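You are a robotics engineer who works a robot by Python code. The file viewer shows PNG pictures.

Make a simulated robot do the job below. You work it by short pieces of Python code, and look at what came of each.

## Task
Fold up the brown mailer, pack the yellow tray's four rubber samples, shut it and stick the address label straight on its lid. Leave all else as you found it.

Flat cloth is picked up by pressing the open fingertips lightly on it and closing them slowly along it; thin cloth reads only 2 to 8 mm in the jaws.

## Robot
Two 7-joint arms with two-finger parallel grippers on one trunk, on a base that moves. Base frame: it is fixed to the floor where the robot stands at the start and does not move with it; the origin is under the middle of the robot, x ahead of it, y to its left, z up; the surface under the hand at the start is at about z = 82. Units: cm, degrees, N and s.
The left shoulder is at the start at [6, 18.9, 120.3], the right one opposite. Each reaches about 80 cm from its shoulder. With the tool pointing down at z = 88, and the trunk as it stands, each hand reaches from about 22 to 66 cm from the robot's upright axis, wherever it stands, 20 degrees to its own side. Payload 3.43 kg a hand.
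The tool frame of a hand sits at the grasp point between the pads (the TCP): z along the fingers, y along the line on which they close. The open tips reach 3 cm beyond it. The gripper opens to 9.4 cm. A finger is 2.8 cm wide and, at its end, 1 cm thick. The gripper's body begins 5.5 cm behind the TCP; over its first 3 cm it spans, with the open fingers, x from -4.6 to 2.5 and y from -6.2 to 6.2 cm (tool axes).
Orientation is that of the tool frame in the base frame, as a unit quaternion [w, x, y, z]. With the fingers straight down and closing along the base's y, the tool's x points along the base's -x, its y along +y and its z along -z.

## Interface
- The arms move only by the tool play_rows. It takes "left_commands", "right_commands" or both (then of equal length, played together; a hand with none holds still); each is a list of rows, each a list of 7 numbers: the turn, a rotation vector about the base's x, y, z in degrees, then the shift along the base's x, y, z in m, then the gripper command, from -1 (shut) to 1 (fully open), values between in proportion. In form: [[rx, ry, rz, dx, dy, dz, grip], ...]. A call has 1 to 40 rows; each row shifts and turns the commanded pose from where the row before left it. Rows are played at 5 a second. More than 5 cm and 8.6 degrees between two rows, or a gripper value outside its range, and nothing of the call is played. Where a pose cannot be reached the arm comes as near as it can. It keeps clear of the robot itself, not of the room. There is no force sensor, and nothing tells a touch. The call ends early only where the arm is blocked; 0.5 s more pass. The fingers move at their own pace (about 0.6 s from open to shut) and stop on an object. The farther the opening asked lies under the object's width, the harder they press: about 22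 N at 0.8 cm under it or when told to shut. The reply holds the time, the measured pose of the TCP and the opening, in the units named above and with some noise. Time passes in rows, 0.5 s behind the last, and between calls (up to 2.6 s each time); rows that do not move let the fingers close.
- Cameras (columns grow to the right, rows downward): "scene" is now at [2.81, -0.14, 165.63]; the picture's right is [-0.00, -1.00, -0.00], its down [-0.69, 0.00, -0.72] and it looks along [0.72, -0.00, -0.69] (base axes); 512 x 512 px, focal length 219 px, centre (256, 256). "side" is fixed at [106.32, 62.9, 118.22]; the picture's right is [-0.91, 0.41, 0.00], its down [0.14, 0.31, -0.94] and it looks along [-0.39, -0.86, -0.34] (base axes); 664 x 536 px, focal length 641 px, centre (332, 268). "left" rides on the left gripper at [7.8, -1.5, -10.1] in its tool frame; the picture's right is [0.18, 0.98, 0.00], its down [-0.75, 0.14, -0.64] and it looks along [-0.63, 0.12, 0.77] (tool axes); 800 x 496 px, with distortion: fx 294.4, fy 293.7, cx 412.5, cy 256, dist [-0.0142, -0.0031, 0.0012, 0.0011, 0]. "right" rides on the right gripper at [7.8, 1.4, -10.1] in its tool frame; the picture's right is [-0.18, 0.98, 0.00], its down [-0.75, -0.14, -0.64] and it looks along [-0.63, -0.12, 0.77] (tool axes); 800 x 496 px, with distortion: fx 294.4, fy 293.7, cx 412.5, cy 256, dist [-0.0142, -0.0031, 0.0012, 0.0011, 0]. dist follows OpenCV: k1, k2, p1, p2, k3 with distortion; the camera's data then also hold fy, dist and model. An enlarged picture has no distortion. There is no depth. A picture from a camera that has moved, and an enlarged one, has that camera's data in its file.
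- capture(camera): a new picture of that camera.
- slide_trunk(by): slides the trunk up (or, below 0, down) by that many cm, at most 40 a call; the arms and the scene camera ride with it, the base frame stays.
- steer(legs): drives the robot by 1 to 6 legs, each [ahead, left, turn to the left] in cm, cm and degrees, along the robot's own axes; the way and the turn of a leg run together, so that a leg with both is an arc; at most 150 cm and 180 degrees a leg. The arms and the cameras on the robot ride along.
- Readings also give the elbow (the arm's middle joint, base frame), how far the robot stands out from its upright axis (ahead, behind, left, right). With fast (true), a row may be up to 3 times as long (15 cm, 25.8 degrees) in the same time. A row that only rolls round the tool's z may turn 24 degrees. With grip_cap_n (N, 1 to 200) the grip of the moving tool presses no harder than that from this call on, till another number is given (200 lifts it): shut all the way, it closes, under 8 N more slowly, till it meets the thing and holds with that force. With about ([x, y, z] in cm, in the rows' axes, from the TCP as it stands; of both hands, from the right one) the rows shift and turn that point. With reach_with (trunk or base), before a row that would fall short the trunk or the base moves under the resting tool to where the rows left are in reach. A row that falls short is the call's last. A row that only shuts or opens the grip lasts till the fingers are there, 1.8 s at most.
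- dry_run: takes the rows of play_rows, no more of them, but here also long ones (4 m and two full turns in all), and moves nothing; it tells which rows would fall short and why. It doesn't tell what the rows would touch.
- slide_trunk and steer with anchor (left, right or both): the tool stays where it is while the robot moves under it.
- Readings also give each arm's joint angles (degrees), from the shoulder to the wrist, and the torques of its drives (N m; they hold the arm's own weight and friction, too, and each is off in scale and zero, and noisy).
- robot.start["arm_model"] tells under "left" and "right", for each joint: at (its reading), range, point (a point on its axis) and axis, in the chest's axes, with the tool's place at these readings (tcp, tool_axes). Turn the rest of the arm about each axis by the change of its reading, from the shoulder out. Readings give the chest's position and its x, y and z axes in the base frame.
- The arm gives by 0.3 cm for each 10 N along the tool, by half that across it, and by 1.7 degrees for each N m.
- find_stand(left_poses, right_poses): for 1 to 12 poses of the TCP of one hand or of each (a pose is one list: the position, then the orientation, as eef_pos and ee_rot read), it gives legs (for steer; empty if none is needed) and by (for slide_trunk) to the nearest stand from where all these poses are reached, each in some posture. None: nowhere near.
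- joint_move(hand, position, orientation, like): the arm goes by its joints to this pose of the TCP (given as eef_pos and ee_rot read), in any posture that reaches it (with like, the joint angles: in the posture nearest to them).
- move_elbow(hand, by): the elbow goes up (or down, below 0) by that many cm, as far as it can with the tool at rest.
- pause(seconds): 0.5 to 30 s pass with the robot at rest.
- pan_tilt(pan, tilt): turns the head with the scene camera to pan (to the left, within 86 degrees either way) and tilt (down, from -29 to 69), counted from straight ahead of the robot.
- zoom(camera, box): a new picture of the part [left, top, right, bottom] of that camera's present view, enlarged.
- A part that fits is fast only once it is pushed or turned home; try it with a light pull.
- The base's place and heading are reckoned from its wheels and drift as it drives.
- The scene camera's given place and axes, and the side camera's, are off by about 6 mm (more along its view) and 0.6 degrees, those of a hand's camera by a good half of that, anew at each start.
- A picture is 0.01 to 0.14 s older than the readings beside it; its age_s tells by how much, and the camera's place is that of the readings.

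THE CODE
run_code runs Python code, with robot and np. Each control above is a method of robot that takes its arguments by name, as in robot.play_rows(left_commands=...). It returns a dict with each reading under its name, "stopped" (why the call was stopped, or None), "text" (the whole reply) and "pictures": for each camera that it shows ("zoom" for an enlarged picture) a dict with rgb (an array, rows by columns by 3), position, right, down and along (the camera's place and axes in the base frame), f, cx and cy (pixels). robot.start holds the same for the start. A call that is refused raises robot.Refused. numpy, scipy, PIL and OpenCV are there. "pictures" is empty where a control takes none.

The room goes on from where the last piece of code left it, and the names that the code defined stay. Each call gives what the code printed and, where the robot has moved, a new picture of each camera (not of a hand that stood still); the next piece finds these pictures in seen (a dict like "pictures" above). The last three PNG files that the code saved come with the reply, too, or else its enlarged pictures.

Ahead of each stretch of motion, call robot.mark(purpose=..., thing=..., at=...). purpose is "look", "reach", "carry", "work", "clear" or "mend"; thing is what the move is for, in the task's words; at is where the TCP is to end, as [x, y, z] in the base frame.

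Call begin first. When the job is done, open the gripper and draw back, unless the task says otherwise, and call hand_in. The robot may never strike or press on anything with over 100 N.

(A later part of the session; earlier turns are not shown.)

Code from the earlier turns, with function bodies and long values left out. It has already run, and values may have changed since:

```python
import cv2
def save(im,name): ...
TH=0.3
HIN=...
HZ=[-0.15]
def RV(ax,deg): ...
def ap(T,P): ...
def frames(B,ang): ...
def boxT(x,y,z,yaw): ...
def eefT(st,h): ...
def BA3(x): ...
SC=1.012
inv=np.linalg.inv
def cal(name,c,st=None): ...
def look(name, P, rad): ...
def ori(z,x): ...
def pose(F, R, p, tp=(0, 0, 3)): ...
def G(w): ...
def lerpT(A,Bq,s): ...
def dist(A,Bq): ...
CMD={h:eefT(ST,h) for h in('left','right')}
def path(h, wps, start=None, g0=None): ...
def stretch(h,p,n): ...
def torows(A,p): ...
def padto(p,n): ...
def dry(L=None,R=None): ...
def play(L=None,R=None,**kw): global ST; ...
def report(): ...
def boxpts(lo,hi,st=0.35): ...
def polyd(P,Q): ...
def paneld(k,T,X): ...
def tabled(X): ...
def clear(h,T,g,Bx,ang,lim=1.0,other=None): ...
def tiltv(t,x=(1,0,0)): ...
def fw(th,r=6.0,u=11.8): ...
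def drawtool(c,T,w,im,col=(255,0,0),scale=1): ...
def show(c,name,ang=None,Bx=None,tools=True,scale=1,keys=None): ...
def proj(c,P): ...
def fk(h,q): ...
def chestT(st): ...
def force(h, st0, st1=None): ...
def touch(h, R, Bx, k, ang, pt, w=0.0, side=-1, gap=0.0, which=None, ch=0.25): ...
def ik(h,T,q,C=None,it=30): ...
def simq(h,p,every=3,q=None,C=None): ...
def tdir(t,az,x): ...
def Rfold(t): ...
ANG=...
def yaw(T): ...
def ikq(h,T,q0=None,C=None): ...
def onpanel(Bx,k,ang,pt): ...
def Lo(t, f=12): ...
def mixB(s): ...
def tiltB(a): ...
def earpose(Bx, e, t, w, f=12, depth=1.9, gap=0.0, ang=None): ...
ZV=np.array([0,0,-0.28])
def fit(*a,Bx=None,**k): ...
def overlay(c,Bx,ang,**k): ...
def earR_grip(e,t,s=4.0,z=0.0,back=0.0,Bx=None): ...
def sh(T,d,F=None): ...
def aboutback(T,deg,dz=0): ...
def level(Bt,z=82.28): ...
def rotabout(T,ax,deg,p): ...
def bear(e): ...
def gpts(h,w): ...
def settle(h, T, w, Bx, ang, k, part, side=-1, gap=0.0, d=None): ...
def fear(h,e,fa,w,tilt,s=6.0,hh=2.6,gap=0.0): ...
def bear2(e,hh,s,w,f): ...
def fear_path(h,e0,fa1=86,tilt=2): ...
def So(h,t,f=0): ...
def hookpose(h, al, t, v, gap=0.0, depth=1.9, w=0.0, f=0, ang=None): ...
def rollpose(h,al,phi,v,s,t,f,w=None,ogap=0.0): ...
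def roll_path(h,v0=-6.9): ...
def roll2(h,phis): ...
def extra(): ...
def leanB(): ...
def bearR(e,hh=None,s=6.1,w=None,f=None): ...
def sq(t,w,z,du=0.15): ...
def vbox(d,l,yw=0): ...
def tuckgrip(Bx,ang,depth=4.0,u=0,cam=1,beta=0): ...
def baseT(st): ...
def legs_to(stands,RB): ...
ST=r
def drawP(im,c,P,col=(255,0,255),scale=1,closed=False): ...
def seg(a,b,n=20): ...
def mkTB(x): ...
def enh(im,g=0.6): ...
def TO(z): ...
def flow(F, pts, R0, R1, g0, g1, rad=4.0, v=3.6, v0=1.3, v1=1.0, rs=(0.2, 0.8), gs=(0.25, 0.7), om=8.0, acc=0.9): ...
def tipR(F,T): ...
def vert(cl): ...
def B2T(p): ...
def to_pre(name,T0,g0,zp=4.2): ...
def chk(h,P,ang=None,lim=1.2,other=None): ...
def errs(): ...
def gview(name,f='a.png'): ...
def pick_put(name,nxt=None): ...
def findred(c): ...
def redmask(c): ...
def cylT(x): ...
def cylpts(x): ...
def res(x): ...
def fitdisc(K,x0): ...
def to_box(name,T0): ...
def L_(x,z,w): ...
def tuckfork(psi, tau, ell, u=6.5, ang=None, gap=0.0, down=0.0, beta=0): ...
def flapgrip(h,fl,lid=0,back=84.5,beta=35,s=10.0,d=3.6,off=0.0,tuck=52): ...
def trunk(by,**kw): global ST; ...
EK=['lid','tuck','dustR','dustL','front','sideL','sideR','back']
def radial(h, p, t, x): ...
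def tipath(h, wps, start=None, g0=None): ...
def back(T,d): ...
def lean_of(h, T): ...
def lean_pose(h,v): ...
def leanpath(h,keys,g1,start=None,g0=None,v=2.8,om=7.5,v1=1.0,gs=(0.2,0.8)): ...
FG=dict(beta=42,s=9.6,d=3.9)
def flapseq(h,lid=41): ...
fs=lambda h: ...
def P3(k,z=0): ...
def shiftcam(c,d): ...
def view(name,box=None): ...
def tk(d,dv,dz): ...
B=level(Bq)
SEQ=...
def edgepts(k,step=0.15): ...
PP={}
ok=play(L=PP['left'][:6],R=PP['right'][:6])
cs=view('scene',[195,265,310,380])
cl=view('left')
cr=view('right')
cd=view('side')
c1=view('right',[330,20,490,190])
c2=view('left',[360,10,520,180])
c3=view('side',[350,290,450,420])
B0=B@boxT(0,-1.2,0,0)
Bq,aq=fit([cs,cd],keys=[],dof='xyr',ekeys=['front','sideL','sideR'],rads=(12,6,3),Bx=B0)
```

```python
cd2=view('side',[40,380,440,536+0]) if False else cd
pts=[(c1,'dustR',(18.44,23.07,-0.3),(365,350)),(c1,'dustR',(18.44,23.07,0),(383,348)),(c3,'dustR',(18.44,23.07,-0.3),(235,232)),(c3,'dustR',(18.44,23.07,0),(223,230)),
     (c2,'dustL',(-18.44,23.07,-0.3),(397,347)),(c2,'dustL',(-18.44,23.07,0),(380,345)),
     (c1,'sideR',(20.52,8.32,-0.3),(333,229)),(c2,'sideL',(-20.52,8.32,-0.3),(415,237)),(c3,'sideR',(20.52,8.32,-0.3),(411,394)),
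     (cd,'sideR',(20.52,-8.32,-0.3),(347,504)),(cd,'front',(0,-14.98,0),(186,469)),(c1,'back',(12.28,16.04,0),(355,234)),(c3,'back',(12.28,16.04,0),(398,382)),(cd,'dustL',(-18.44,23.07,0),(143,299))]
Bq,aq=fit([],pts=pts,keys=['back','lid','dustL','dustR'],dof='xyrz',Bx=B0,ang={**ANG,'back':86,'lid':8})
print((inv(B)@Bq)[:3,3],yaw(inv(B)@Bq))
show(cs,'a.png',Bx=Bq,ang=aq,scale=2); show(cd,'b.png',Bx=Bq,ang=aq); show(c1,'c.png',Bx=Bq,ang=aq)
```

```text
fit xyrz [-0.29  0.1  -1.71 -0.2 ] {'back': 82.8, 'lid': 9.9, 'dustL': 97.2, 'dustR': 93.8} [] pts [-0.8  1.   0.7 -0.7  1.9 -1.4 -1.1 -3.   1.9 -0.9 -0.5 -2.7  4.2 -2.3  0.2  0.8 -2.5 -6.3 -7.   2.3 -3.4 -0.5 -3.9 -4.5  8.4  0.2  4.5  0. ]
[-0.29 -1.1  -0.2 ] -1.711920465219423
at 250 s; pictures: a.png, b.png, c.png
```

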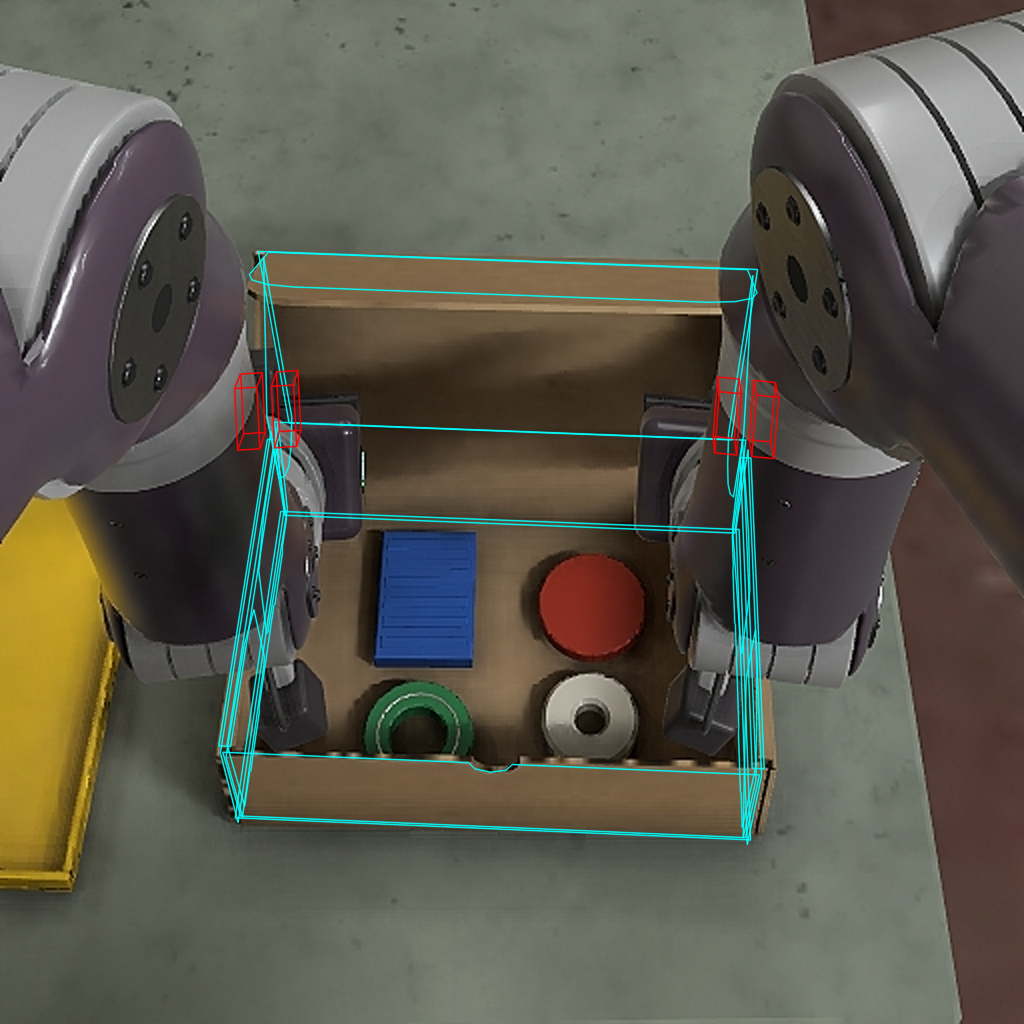

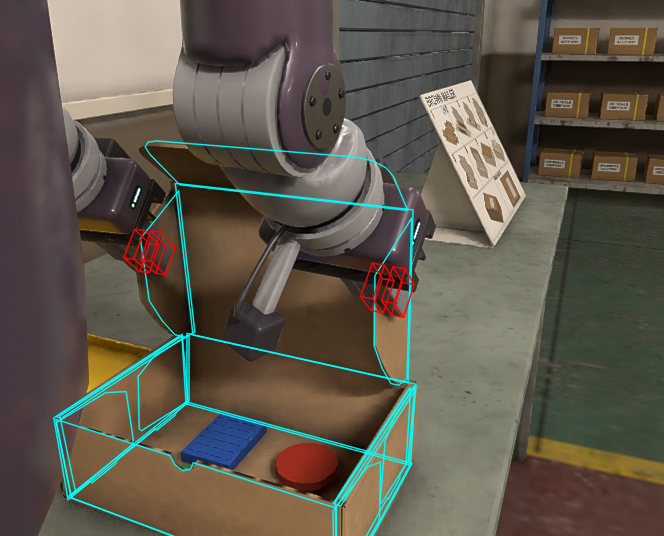

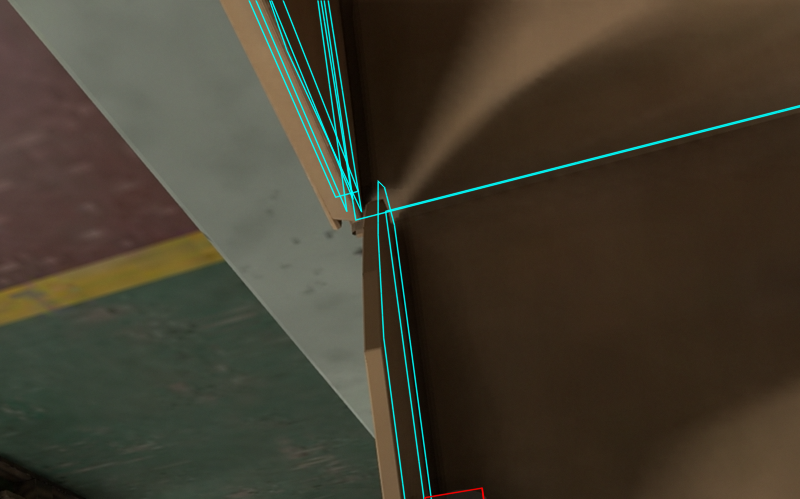

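```python
print(SC)
def unsc(pts): return [(c,k,(p[0]/SC,p[1]/SC,p[2]),uv) for c,k,p,uv in pts]
Bq,aq=fit([],pts=unsc(pts),keys=['back','lid','dustL','dustR'],dof='xyrz',Bx=B0,ang={**ANG,'back':86,'lid':8})
print((inv(B)@Bq)[:3,3],yaw(inv(B)@Bq))
show(cs,'a.png',Bx=Bq,ang=aq,scale=2); show(cd,'b.png',Bx=Bq,ang=aq); show(c1,'c.png',Bx=Bq,ang=aq)
```

```text
1.012
fit xyrz [-0.23  0.09 -1.76  0.1 ] {'back': 83.8, 'lid': 9.5, 'dustL': 96.8, 'dustR': 94.5} [] pts [-0.4  0.6  1.  -0.9  2.4 -1.2 -0.5 -2.9  1.8 -0.7 -0.4 -2.6  0.2 -2.3 -1.5 -0.2 -0.7 -5.2 -5.6  1.1 -2.9 -1.6 -2.1 -4.5  2.9 -1.9  4.7  0. ]
[-0.23 -1.11  0.1 ] -1.76398476919086
at 250 s; pictures: a.png, b.png, c.png
```

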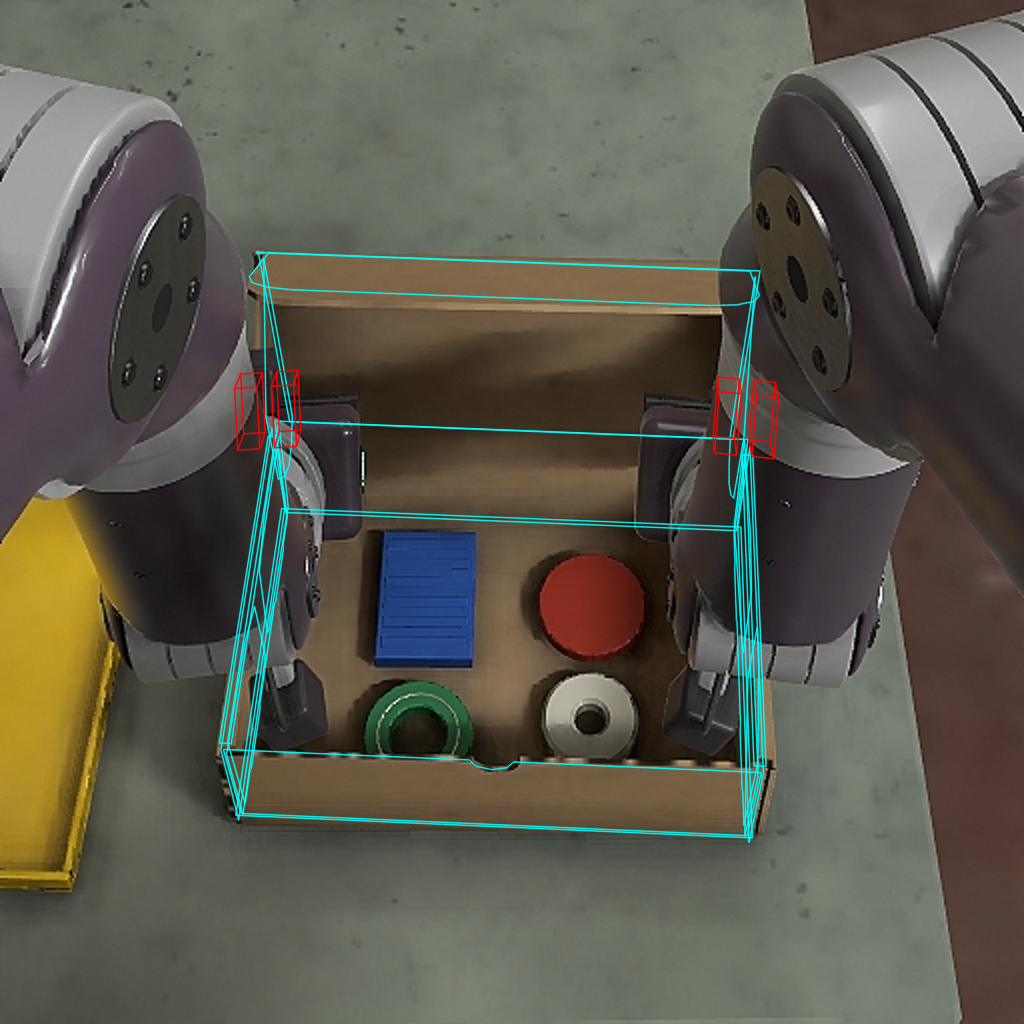

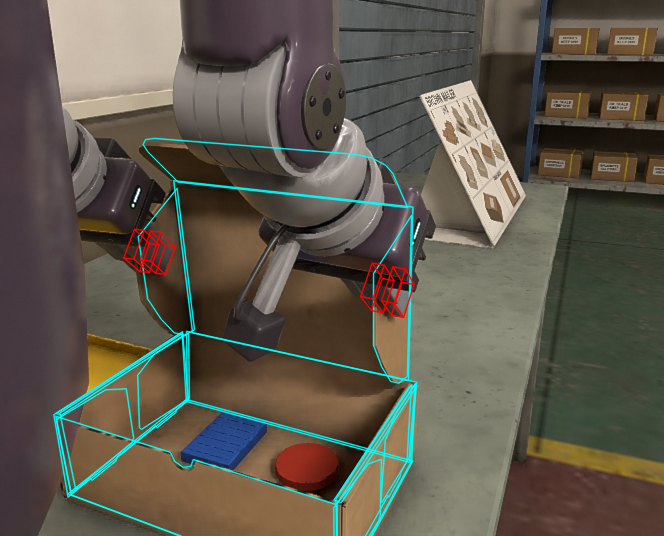

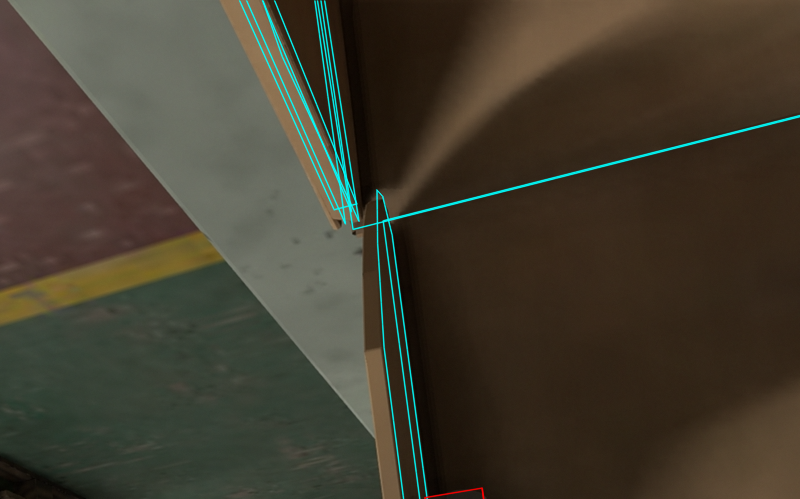

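```python
B=B@boxT(-0.15,-1.1,0,-1.3); ANG.update(back=84,lid=9.5,dustL=96,dustR=95,tuck=45)
Hc=ap(inv(B)@frames(B,ANG)['lid'],[0,16.04,-0.15]); Hc[2]-=0.2; print(Hc)
DL=[3,7,12,17,22,27,32,36,39,40]
SW={h:[(sh(rotabout(CMD[h],(1,0,0),d,Hc),(0,0,-0.2*min(d/12,1))),-1) for d in DL] for h in CMD}
for h in CMD:
    for d,(T,g) in zip(DL,SW[h]):
        r=[r for r in clear(h,T,G(0.7),B,{**ANG,'lid':9.5+d},1.6) if 'dust' not in r]
        if r: print(h,d,r)
dry(L=SW['left'],R=SW['right']); print(robot.dry_run(left_commands=torows(CMD['left'],SW['left']),right_commands=torows(CMD['right'],SW['right']))['text'])
```

```text
[0.   8.98 7.49]
left 10 rows: every row is in reach
right 10 rows: every row is in reach
every row is in reach
at 250 s; pictures: scene, side
```

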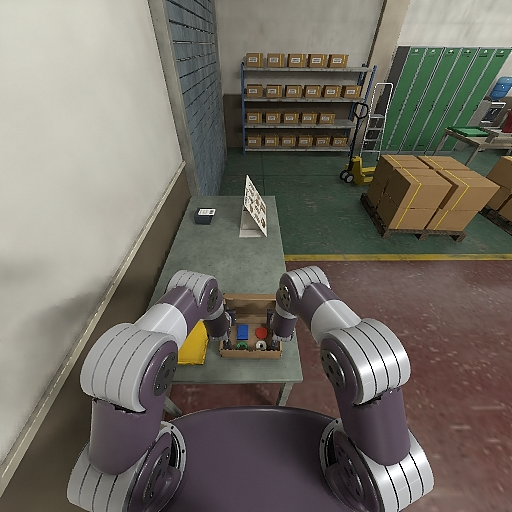

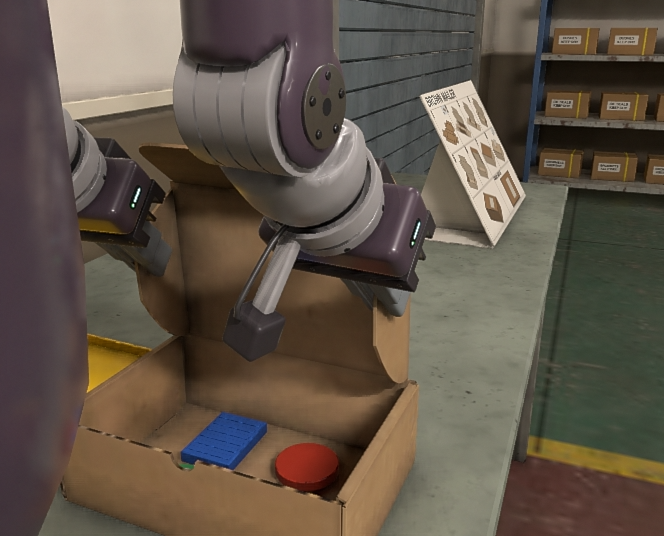

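```python
robot.mark(purpose='work',thing='brown mailer: swing the lid down with its dust flaps inside',at=[float(x) for x in SW['right'][-1][0][:3,3]])
S0=ST
play(L=SW['left'],R=SW['right']); extra(); errs(); ANG.update(lid=44,back=89.5); B=B@boxT(0,0.7,0,0)
cs=view('scene',[195,265,310,380]); cl=view('left'); cr=view('right'); cd=view('side')
show(cs,'a.png',scale=2); show(cd,'b.png'); show(cr,'c.png')
```

```text
left tip(box) [-10.97  -0.18  12.61] err [-0.38 -0.09  0.94] 2.1 deg w 0.27 q [-22.6, 75.7, 66.8, 46.9, 24.6, -96.8, 7.3] tau [0.89, 3.0, 4.76, 6.25, 0.4, 4.81, 0.59]
right tip(box) [11.    0.04 12.89] err [ 0.01 -0.32  0.92] 1.5 deg w 0.27 q [-29.5, 77.7, 57.5, 57.0, 35.6, -97.7, 9.5] tau [-0.79, 1.46, 4.52, 4.74, -0.88, 4.6, 0.39]
t 252.0 chest [128.67, 49.58, 133.61]
left err(box) [0.17 0.36 0.94] rot(box) [1.72 1.12 0.12]
right err(box) [-0.26  0.19  0.92] rot(box) [ 1.22 -0.2  -0.79]
at 252 s; pictures: scene, right, left, side, a.png, b.png, c.png
```

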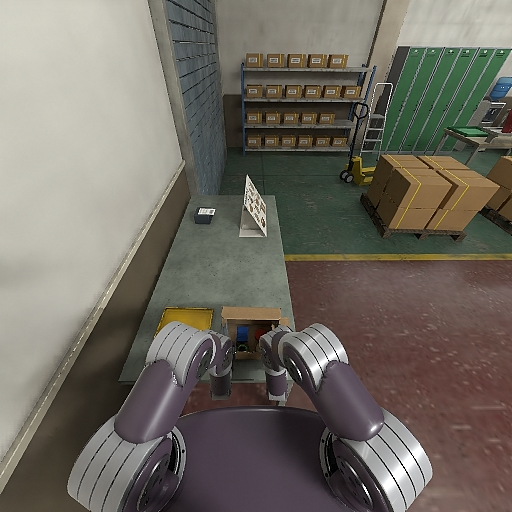

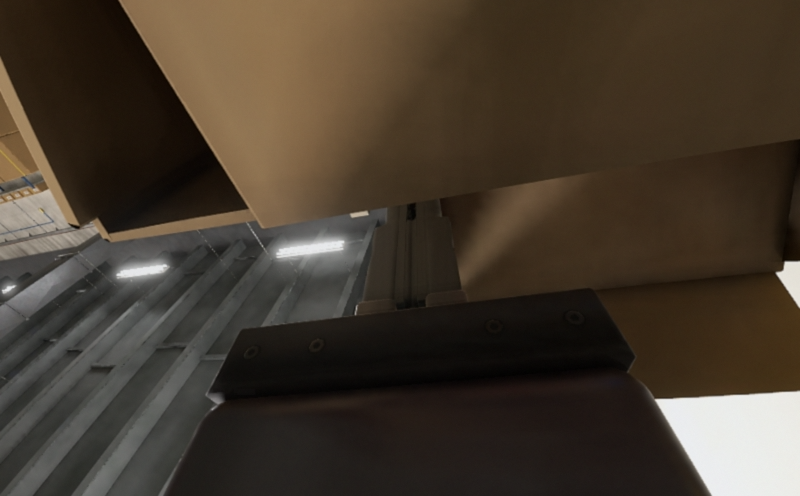

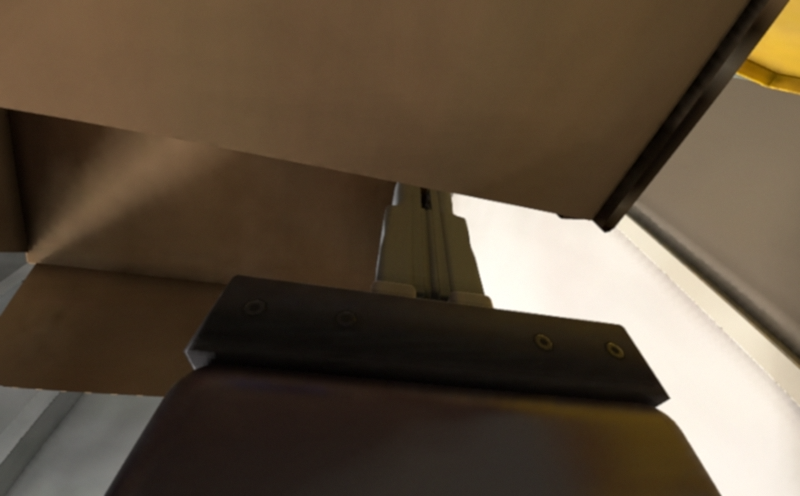

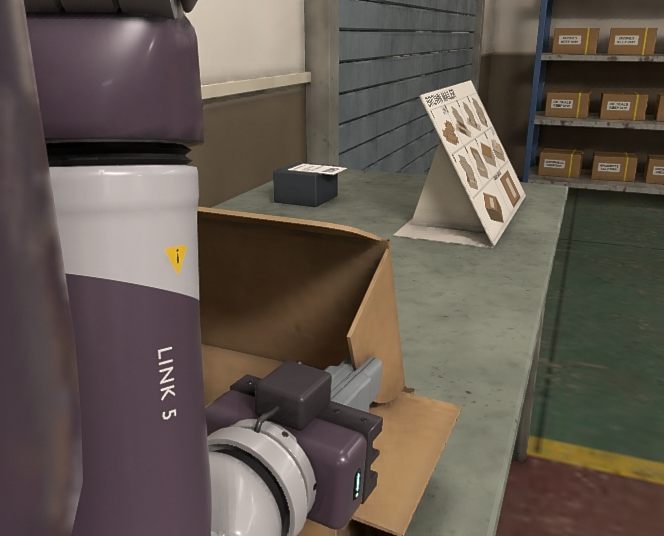

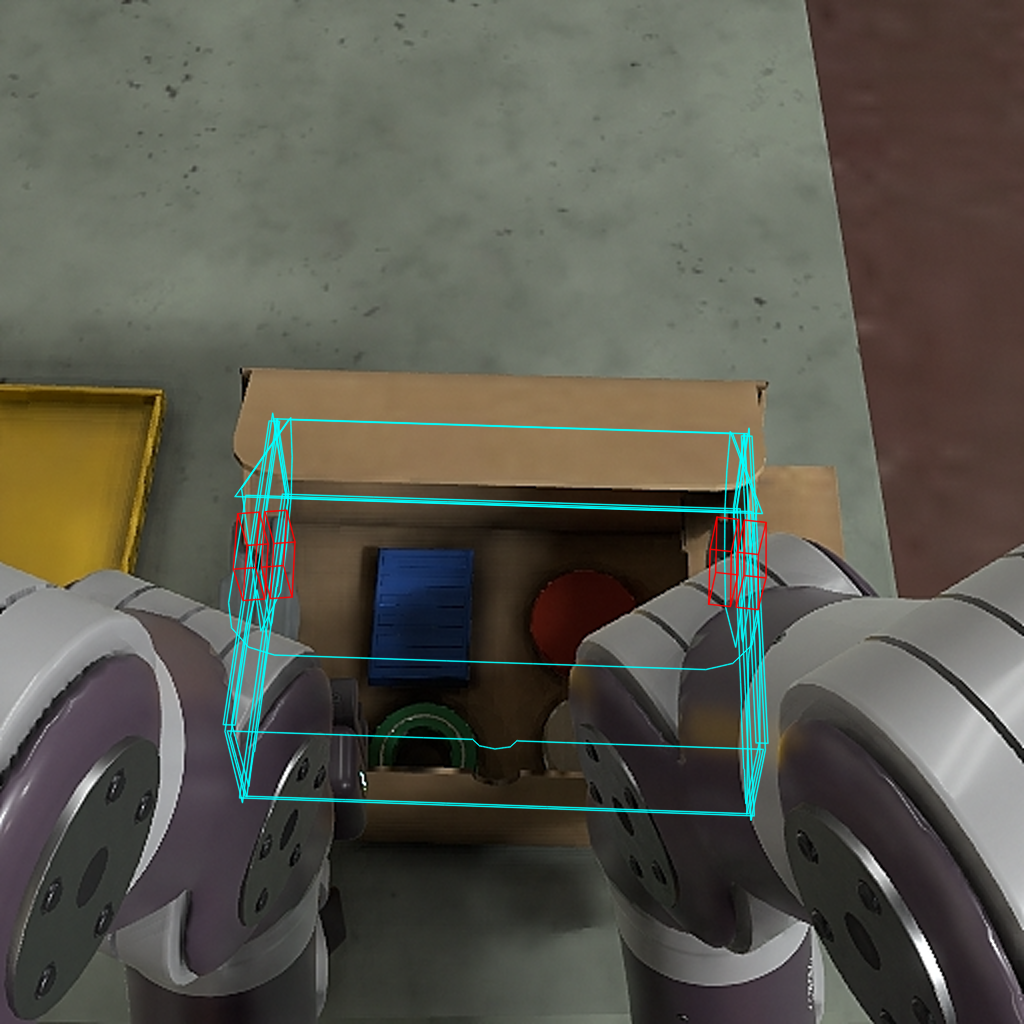

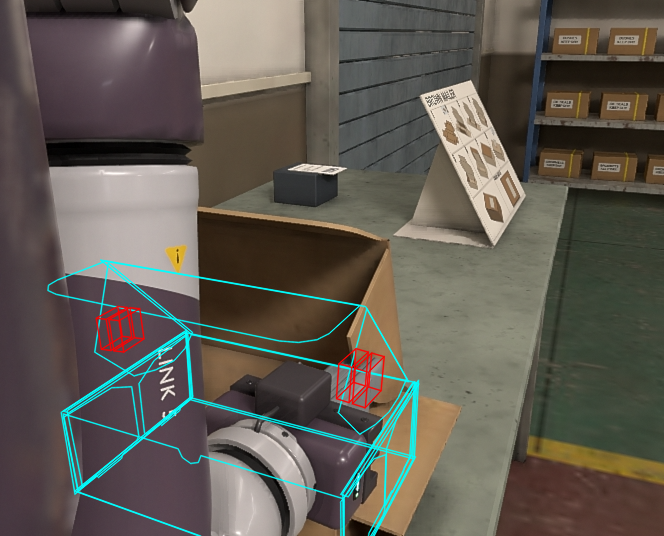

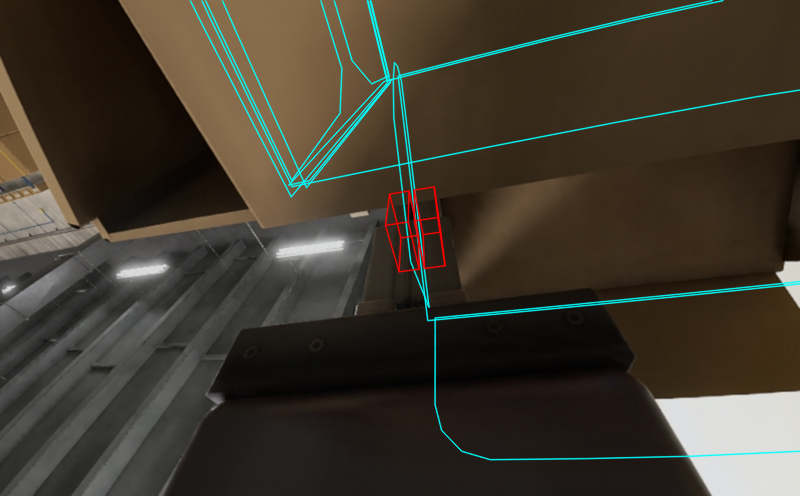

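```python
c1=view('side',[290,320,500,490]); c2=view('side',[290,420,434,536]); c3=view('scene',[250,305,310,365])
save(c1['rgb'],'a.png'); save(enh(c3['rgb'],0.8),'b.png'); save(enh(cr['rgb'],0.6),'c.png')
```

```text
at 252 s; pictures: a.png, b.png, c.png
```

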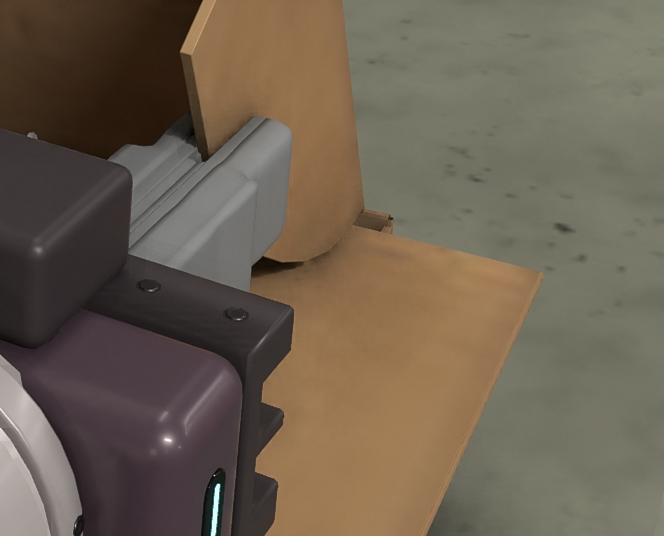

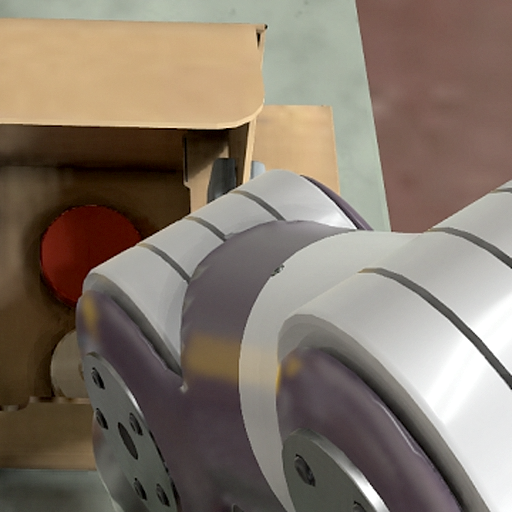

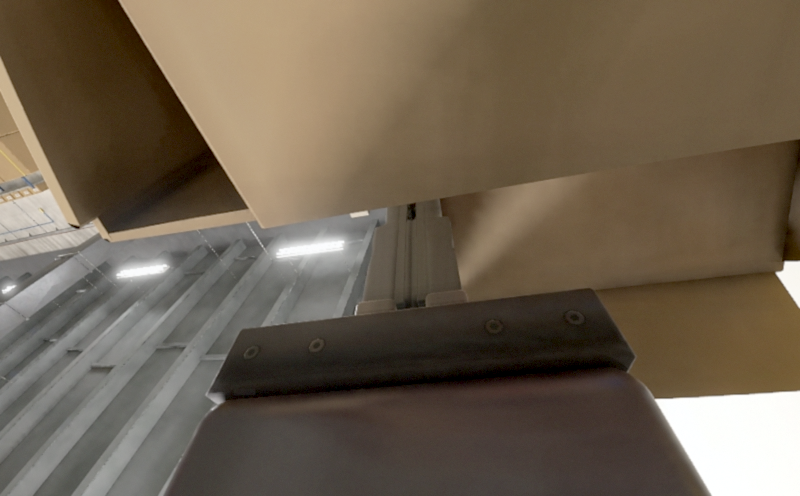

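```python
B0=B@boxT(0,-1.7,0,0.3); a0={**ANG,'back':88,'lid':22,'sideR':62,'spR':58,'inR':58,'tuck':45}
pts=[(cs,'front',(0,-14.98,0),(249,391)),(cs,'lid',(-11.52,32,-0.3),(121,184.5)),(cs,'lid',(11.52,32,-0.3),(383,191)),(cd,'lid',(11.52,32,-0.3),(390,240)),(c1,'back',(12.28,16.04,-0.3),(392,213)),(cr,'front',(12.28,-15.99,-0.3),(264,227)),(cl,'sideL',(-20.52,-8.32,-0.3),(612,230)),(c1,'inR',(21.07,7.94,-0.3),(541,273)),(cs,'inR',(21.07,7.94,-0.3),(417,233)),(cs,'inR',(28.78,6.02,-0.3),(342,265))]
Bq,aq=fit([],pts=unsc(pts[:9]),keys=['back','lid','sideR'],dof='xyr',Bx=B0,ang=a0); print((inv(B)@Bq)[:3,3],yaw(inv(B)@Bq))
show(cs,'a.png',Bx=Bq,ang=aq,scale=2); show(cd,'b.png',Bx=Bq,ang=aq)
B=level(Bq); ANG.update(aq)
WD={}
for h in CMD:
    sg=-1 if h=='left' else 1; T0=eefT(ST,h); p0,R0=tipR(B,T0); R0=tipR(B,CMD[h])[1]
    p=[(pose(B,R0,p0-[0,0,0.2]),G(1.0)),(pose(B,R0,p0+[sg*0.2,-0.3,0.4]),G(2.0))]
    p+=tipath(h,[(pose(B,RV((1,0,0),-6)@R0,p0+[sg*0.8,-2.8,1.8]),G(3),1.3,5),(radial(h,(sg*13,-7.5,18),58,(0,-1,0)),G(4),2.0,7)],start=p[-1][0],g0=p[-1][1])
    WD[h]=p; print(h,len(p))
    for i,(T,g) in enumerate(p):
        r=[r for r in clear(h,T,g,B,ANG,1.3) if 'dust' not in r]
        if r: print('  ',i,r)
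n=max(len(p) for p in WD.values())
print(robot.dry_run(left_commands=torows(CMD['left'],padto(WD['left'],n)),right_commands=torows(CMD['right'],padto(WD['right'],n)))['text'])
```

```text
fit xyr [ 0.03  0.42 -0.13] {'back': 88.9, 'lid': 22.2, 'sideR': 57.5} [] pts [-1.6 -2.5 -0.2 -0.5 -0.6  0.5 -0.9 -0.5 -0.2 -0.3 -6.7 -4.1  7.5 -8.3  1.1 -1.1 -0.8 -0.5]
[ 0.03 -1.28  0.  ] 0.17324266184072332
left 8
right 9
every row is in reach
at 252 s; pictures: scene, side, a.png, b.png
```

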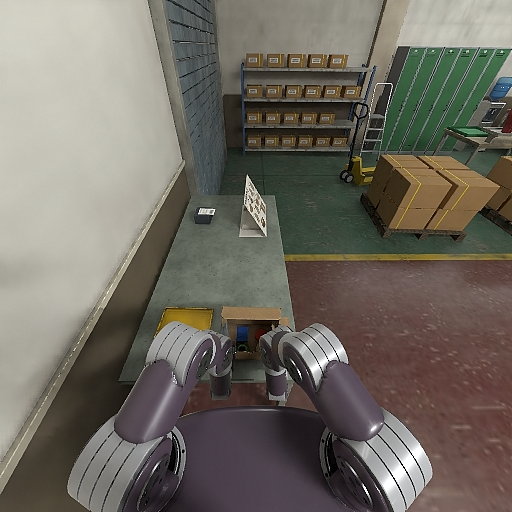

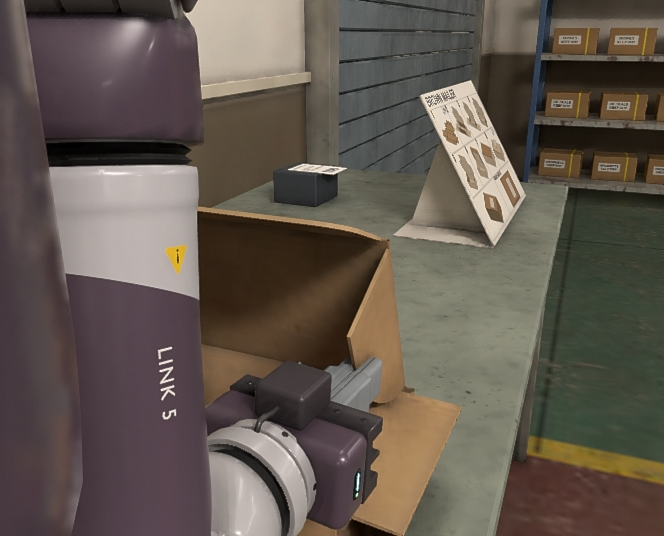

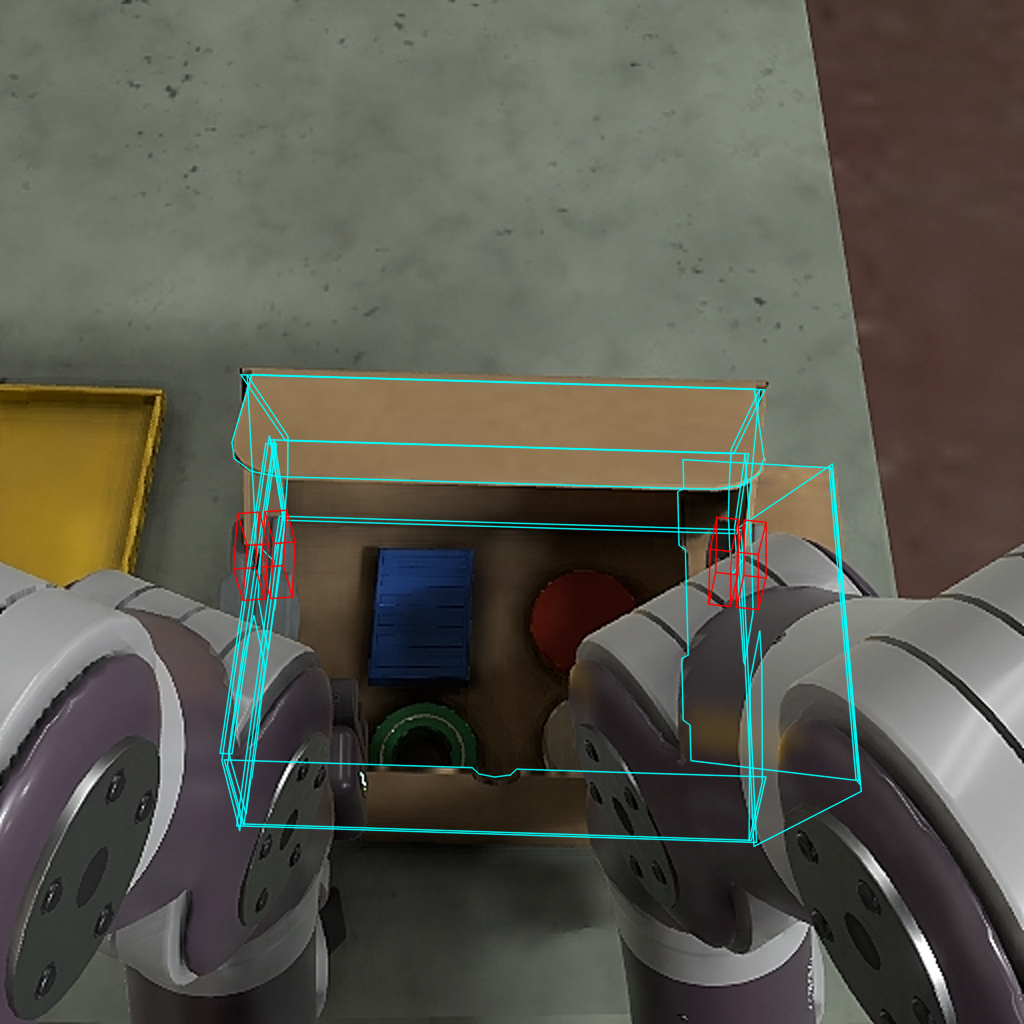

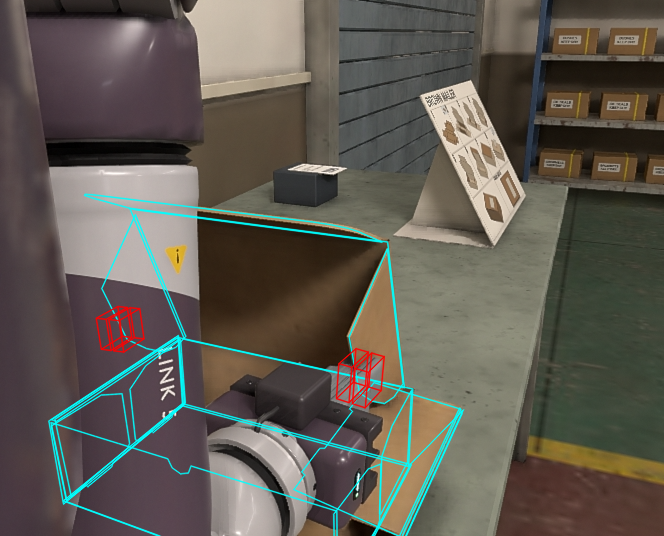

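```python
robot.mark(purpose='mend',thing='brown mailer: right side wall that sprang open',at=[float(x) for x in WD['right'][-1][0][:3,3]])
play(L=WD['left'],R=WD['right']); extra(); errs()
cs=view('scene',[195,265,310,380]); cl=view('left'); cr=view('right'); cd=view('side')
save(cv2.resize(cs['rgb'],None,fx=2,fy=2,interpolation=cv2.INTER_CUBIC),'a.png')
```

```text
left tip(box) [-12.83  -7.55  18.2 ] err [-0.07  0.16  0.22] 0.4 deg w 4.01 q [-9.0, 29.6, 77.3, 94.0, 0.7, -78.7, 11.0] tau [0.57, -7.66, -6.23, 0.0, 0.41, -1.06, 0.02]
right tip(box) [12.62 -7.66 18.27] err [ 0.37 -0.21  0.28] 0.3 deg w 3.99 q [-12.0, 36.5, 69.1, 101.1, 0.7, -84.5, 25.1] tau [-0.16, -8.93, -4.63, 0.31, 0.01, -1.13, 0.11]
t 254.9 chest [128.45, 49.42, 133.62]
left err(box) [ 0.17 -0.04  0.22] rot(box) [-0.36  0.15 -0.11]
right err(box) [-0.39 -0.15  0.28] rot(box) [-0.28 -0.09 -0.15]
at 255 s; pictures: scene, right, left, side, a.png
```

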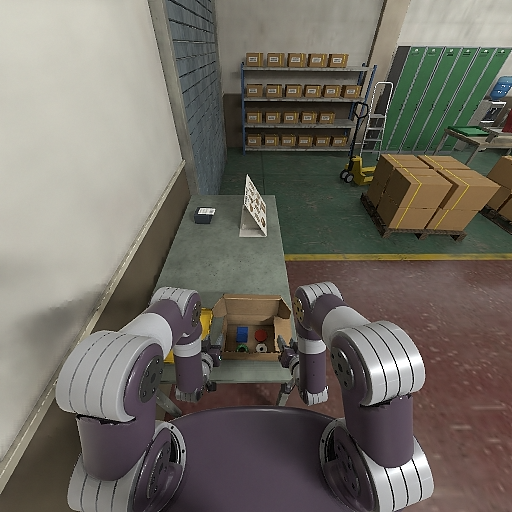

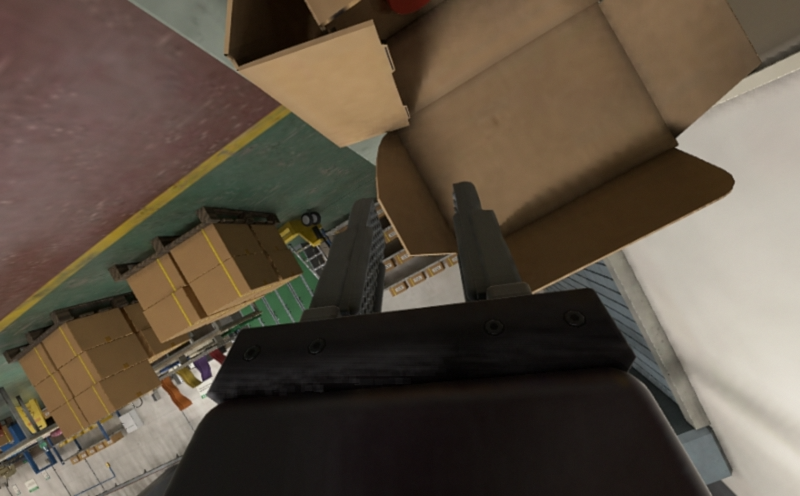

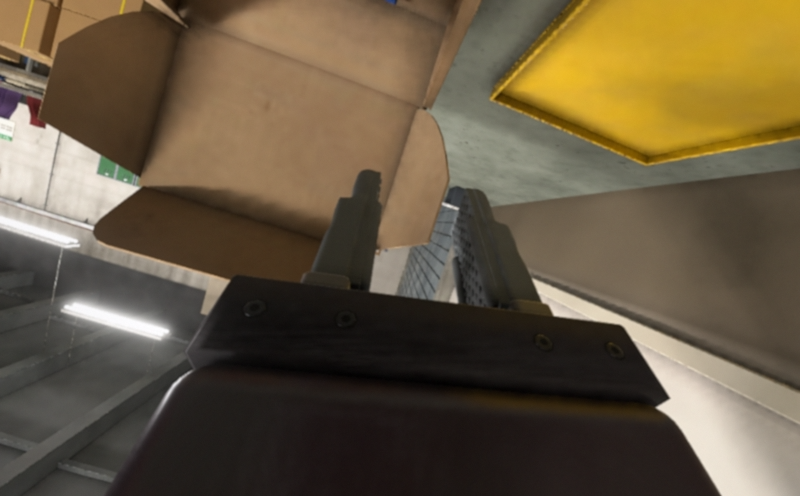

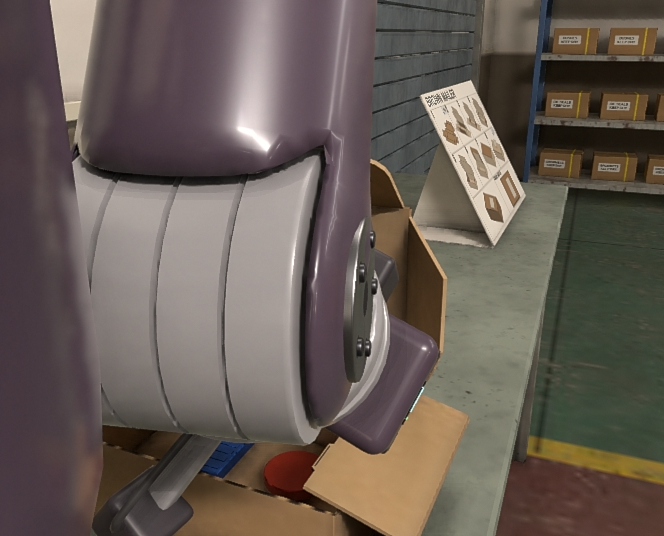

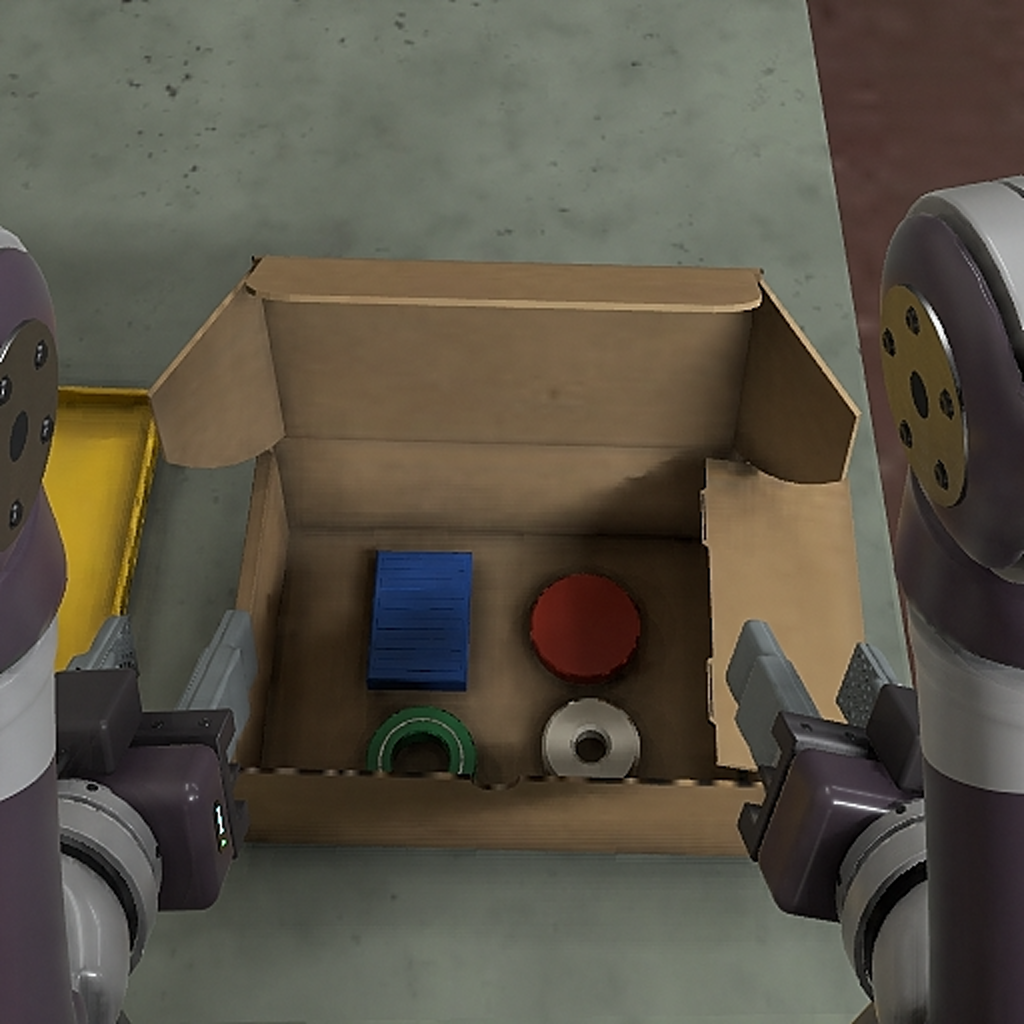

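```python
import inspect, time
print(HIN, HZ, SC, ZV, EK)
cs=view('scene',[195,265,310,380]); cl=view('left'); cr=view('right')
save(enh(cs['rgb']) if callable(enh) else cs['rgb'],'a_scene.png'); save(enh(cl['rgb']),'a_left.png'); save(enh(cr['rgb']),'a_right.png')
```

```text
{'front': ('base', (0.0, -8.15672), (-1, 0, 0)), 'back': ('base', (0.0, 8.15672), (1, 0, 0)), 'lid': ('back', (0.0, 16.0402), (1, 0, 0)), 'tuck': ('lid', (0.0, 31.99944), (1, 0, 0)), 'efR': ('front', (12.27556, 0.0), (0, -1, 0)), 'ebR': ('back', (12.27556, 0.0), (0, -1, 0)), 'sideR': ('base', (12.4982, 0.0), (0, -1, 0)), 'spR': ('sideR', (20.52336, 0.0), (0, -1, 0)), 'inR': ('spR', (21.06984, 0.0), (0, -1, 0)), 'dustR': ('lid', (11.51656, 0.0), (0, -1, 0)), 'efL': ('front', (-12.27556, 0.0), (0, 1, 0)), 'ebL': ('back', (-12.27556, 0.0), (0, 1, 0)), 'sideL': ('base', (-12.4982, 0.0), (0, 1, 0)), 'spL': ('sideL', (-20.52336, 0.0), (0, 1, 0)), 'inL': ('spL', (-21.06984, 0.0), (0, 1, 0)), 'dustL': ('lid', (-11.51656, 0.0), (0, 1, 0))} [-0.15] 1.012 [ 0.    0.   -0.28] ['lid', 'tuck', 'dustR', 'dustL', 'front', 'sideL', 'sideR', 'back']
at 255 s; pictures: a_scene.png, a_left.png, a_right.png
```

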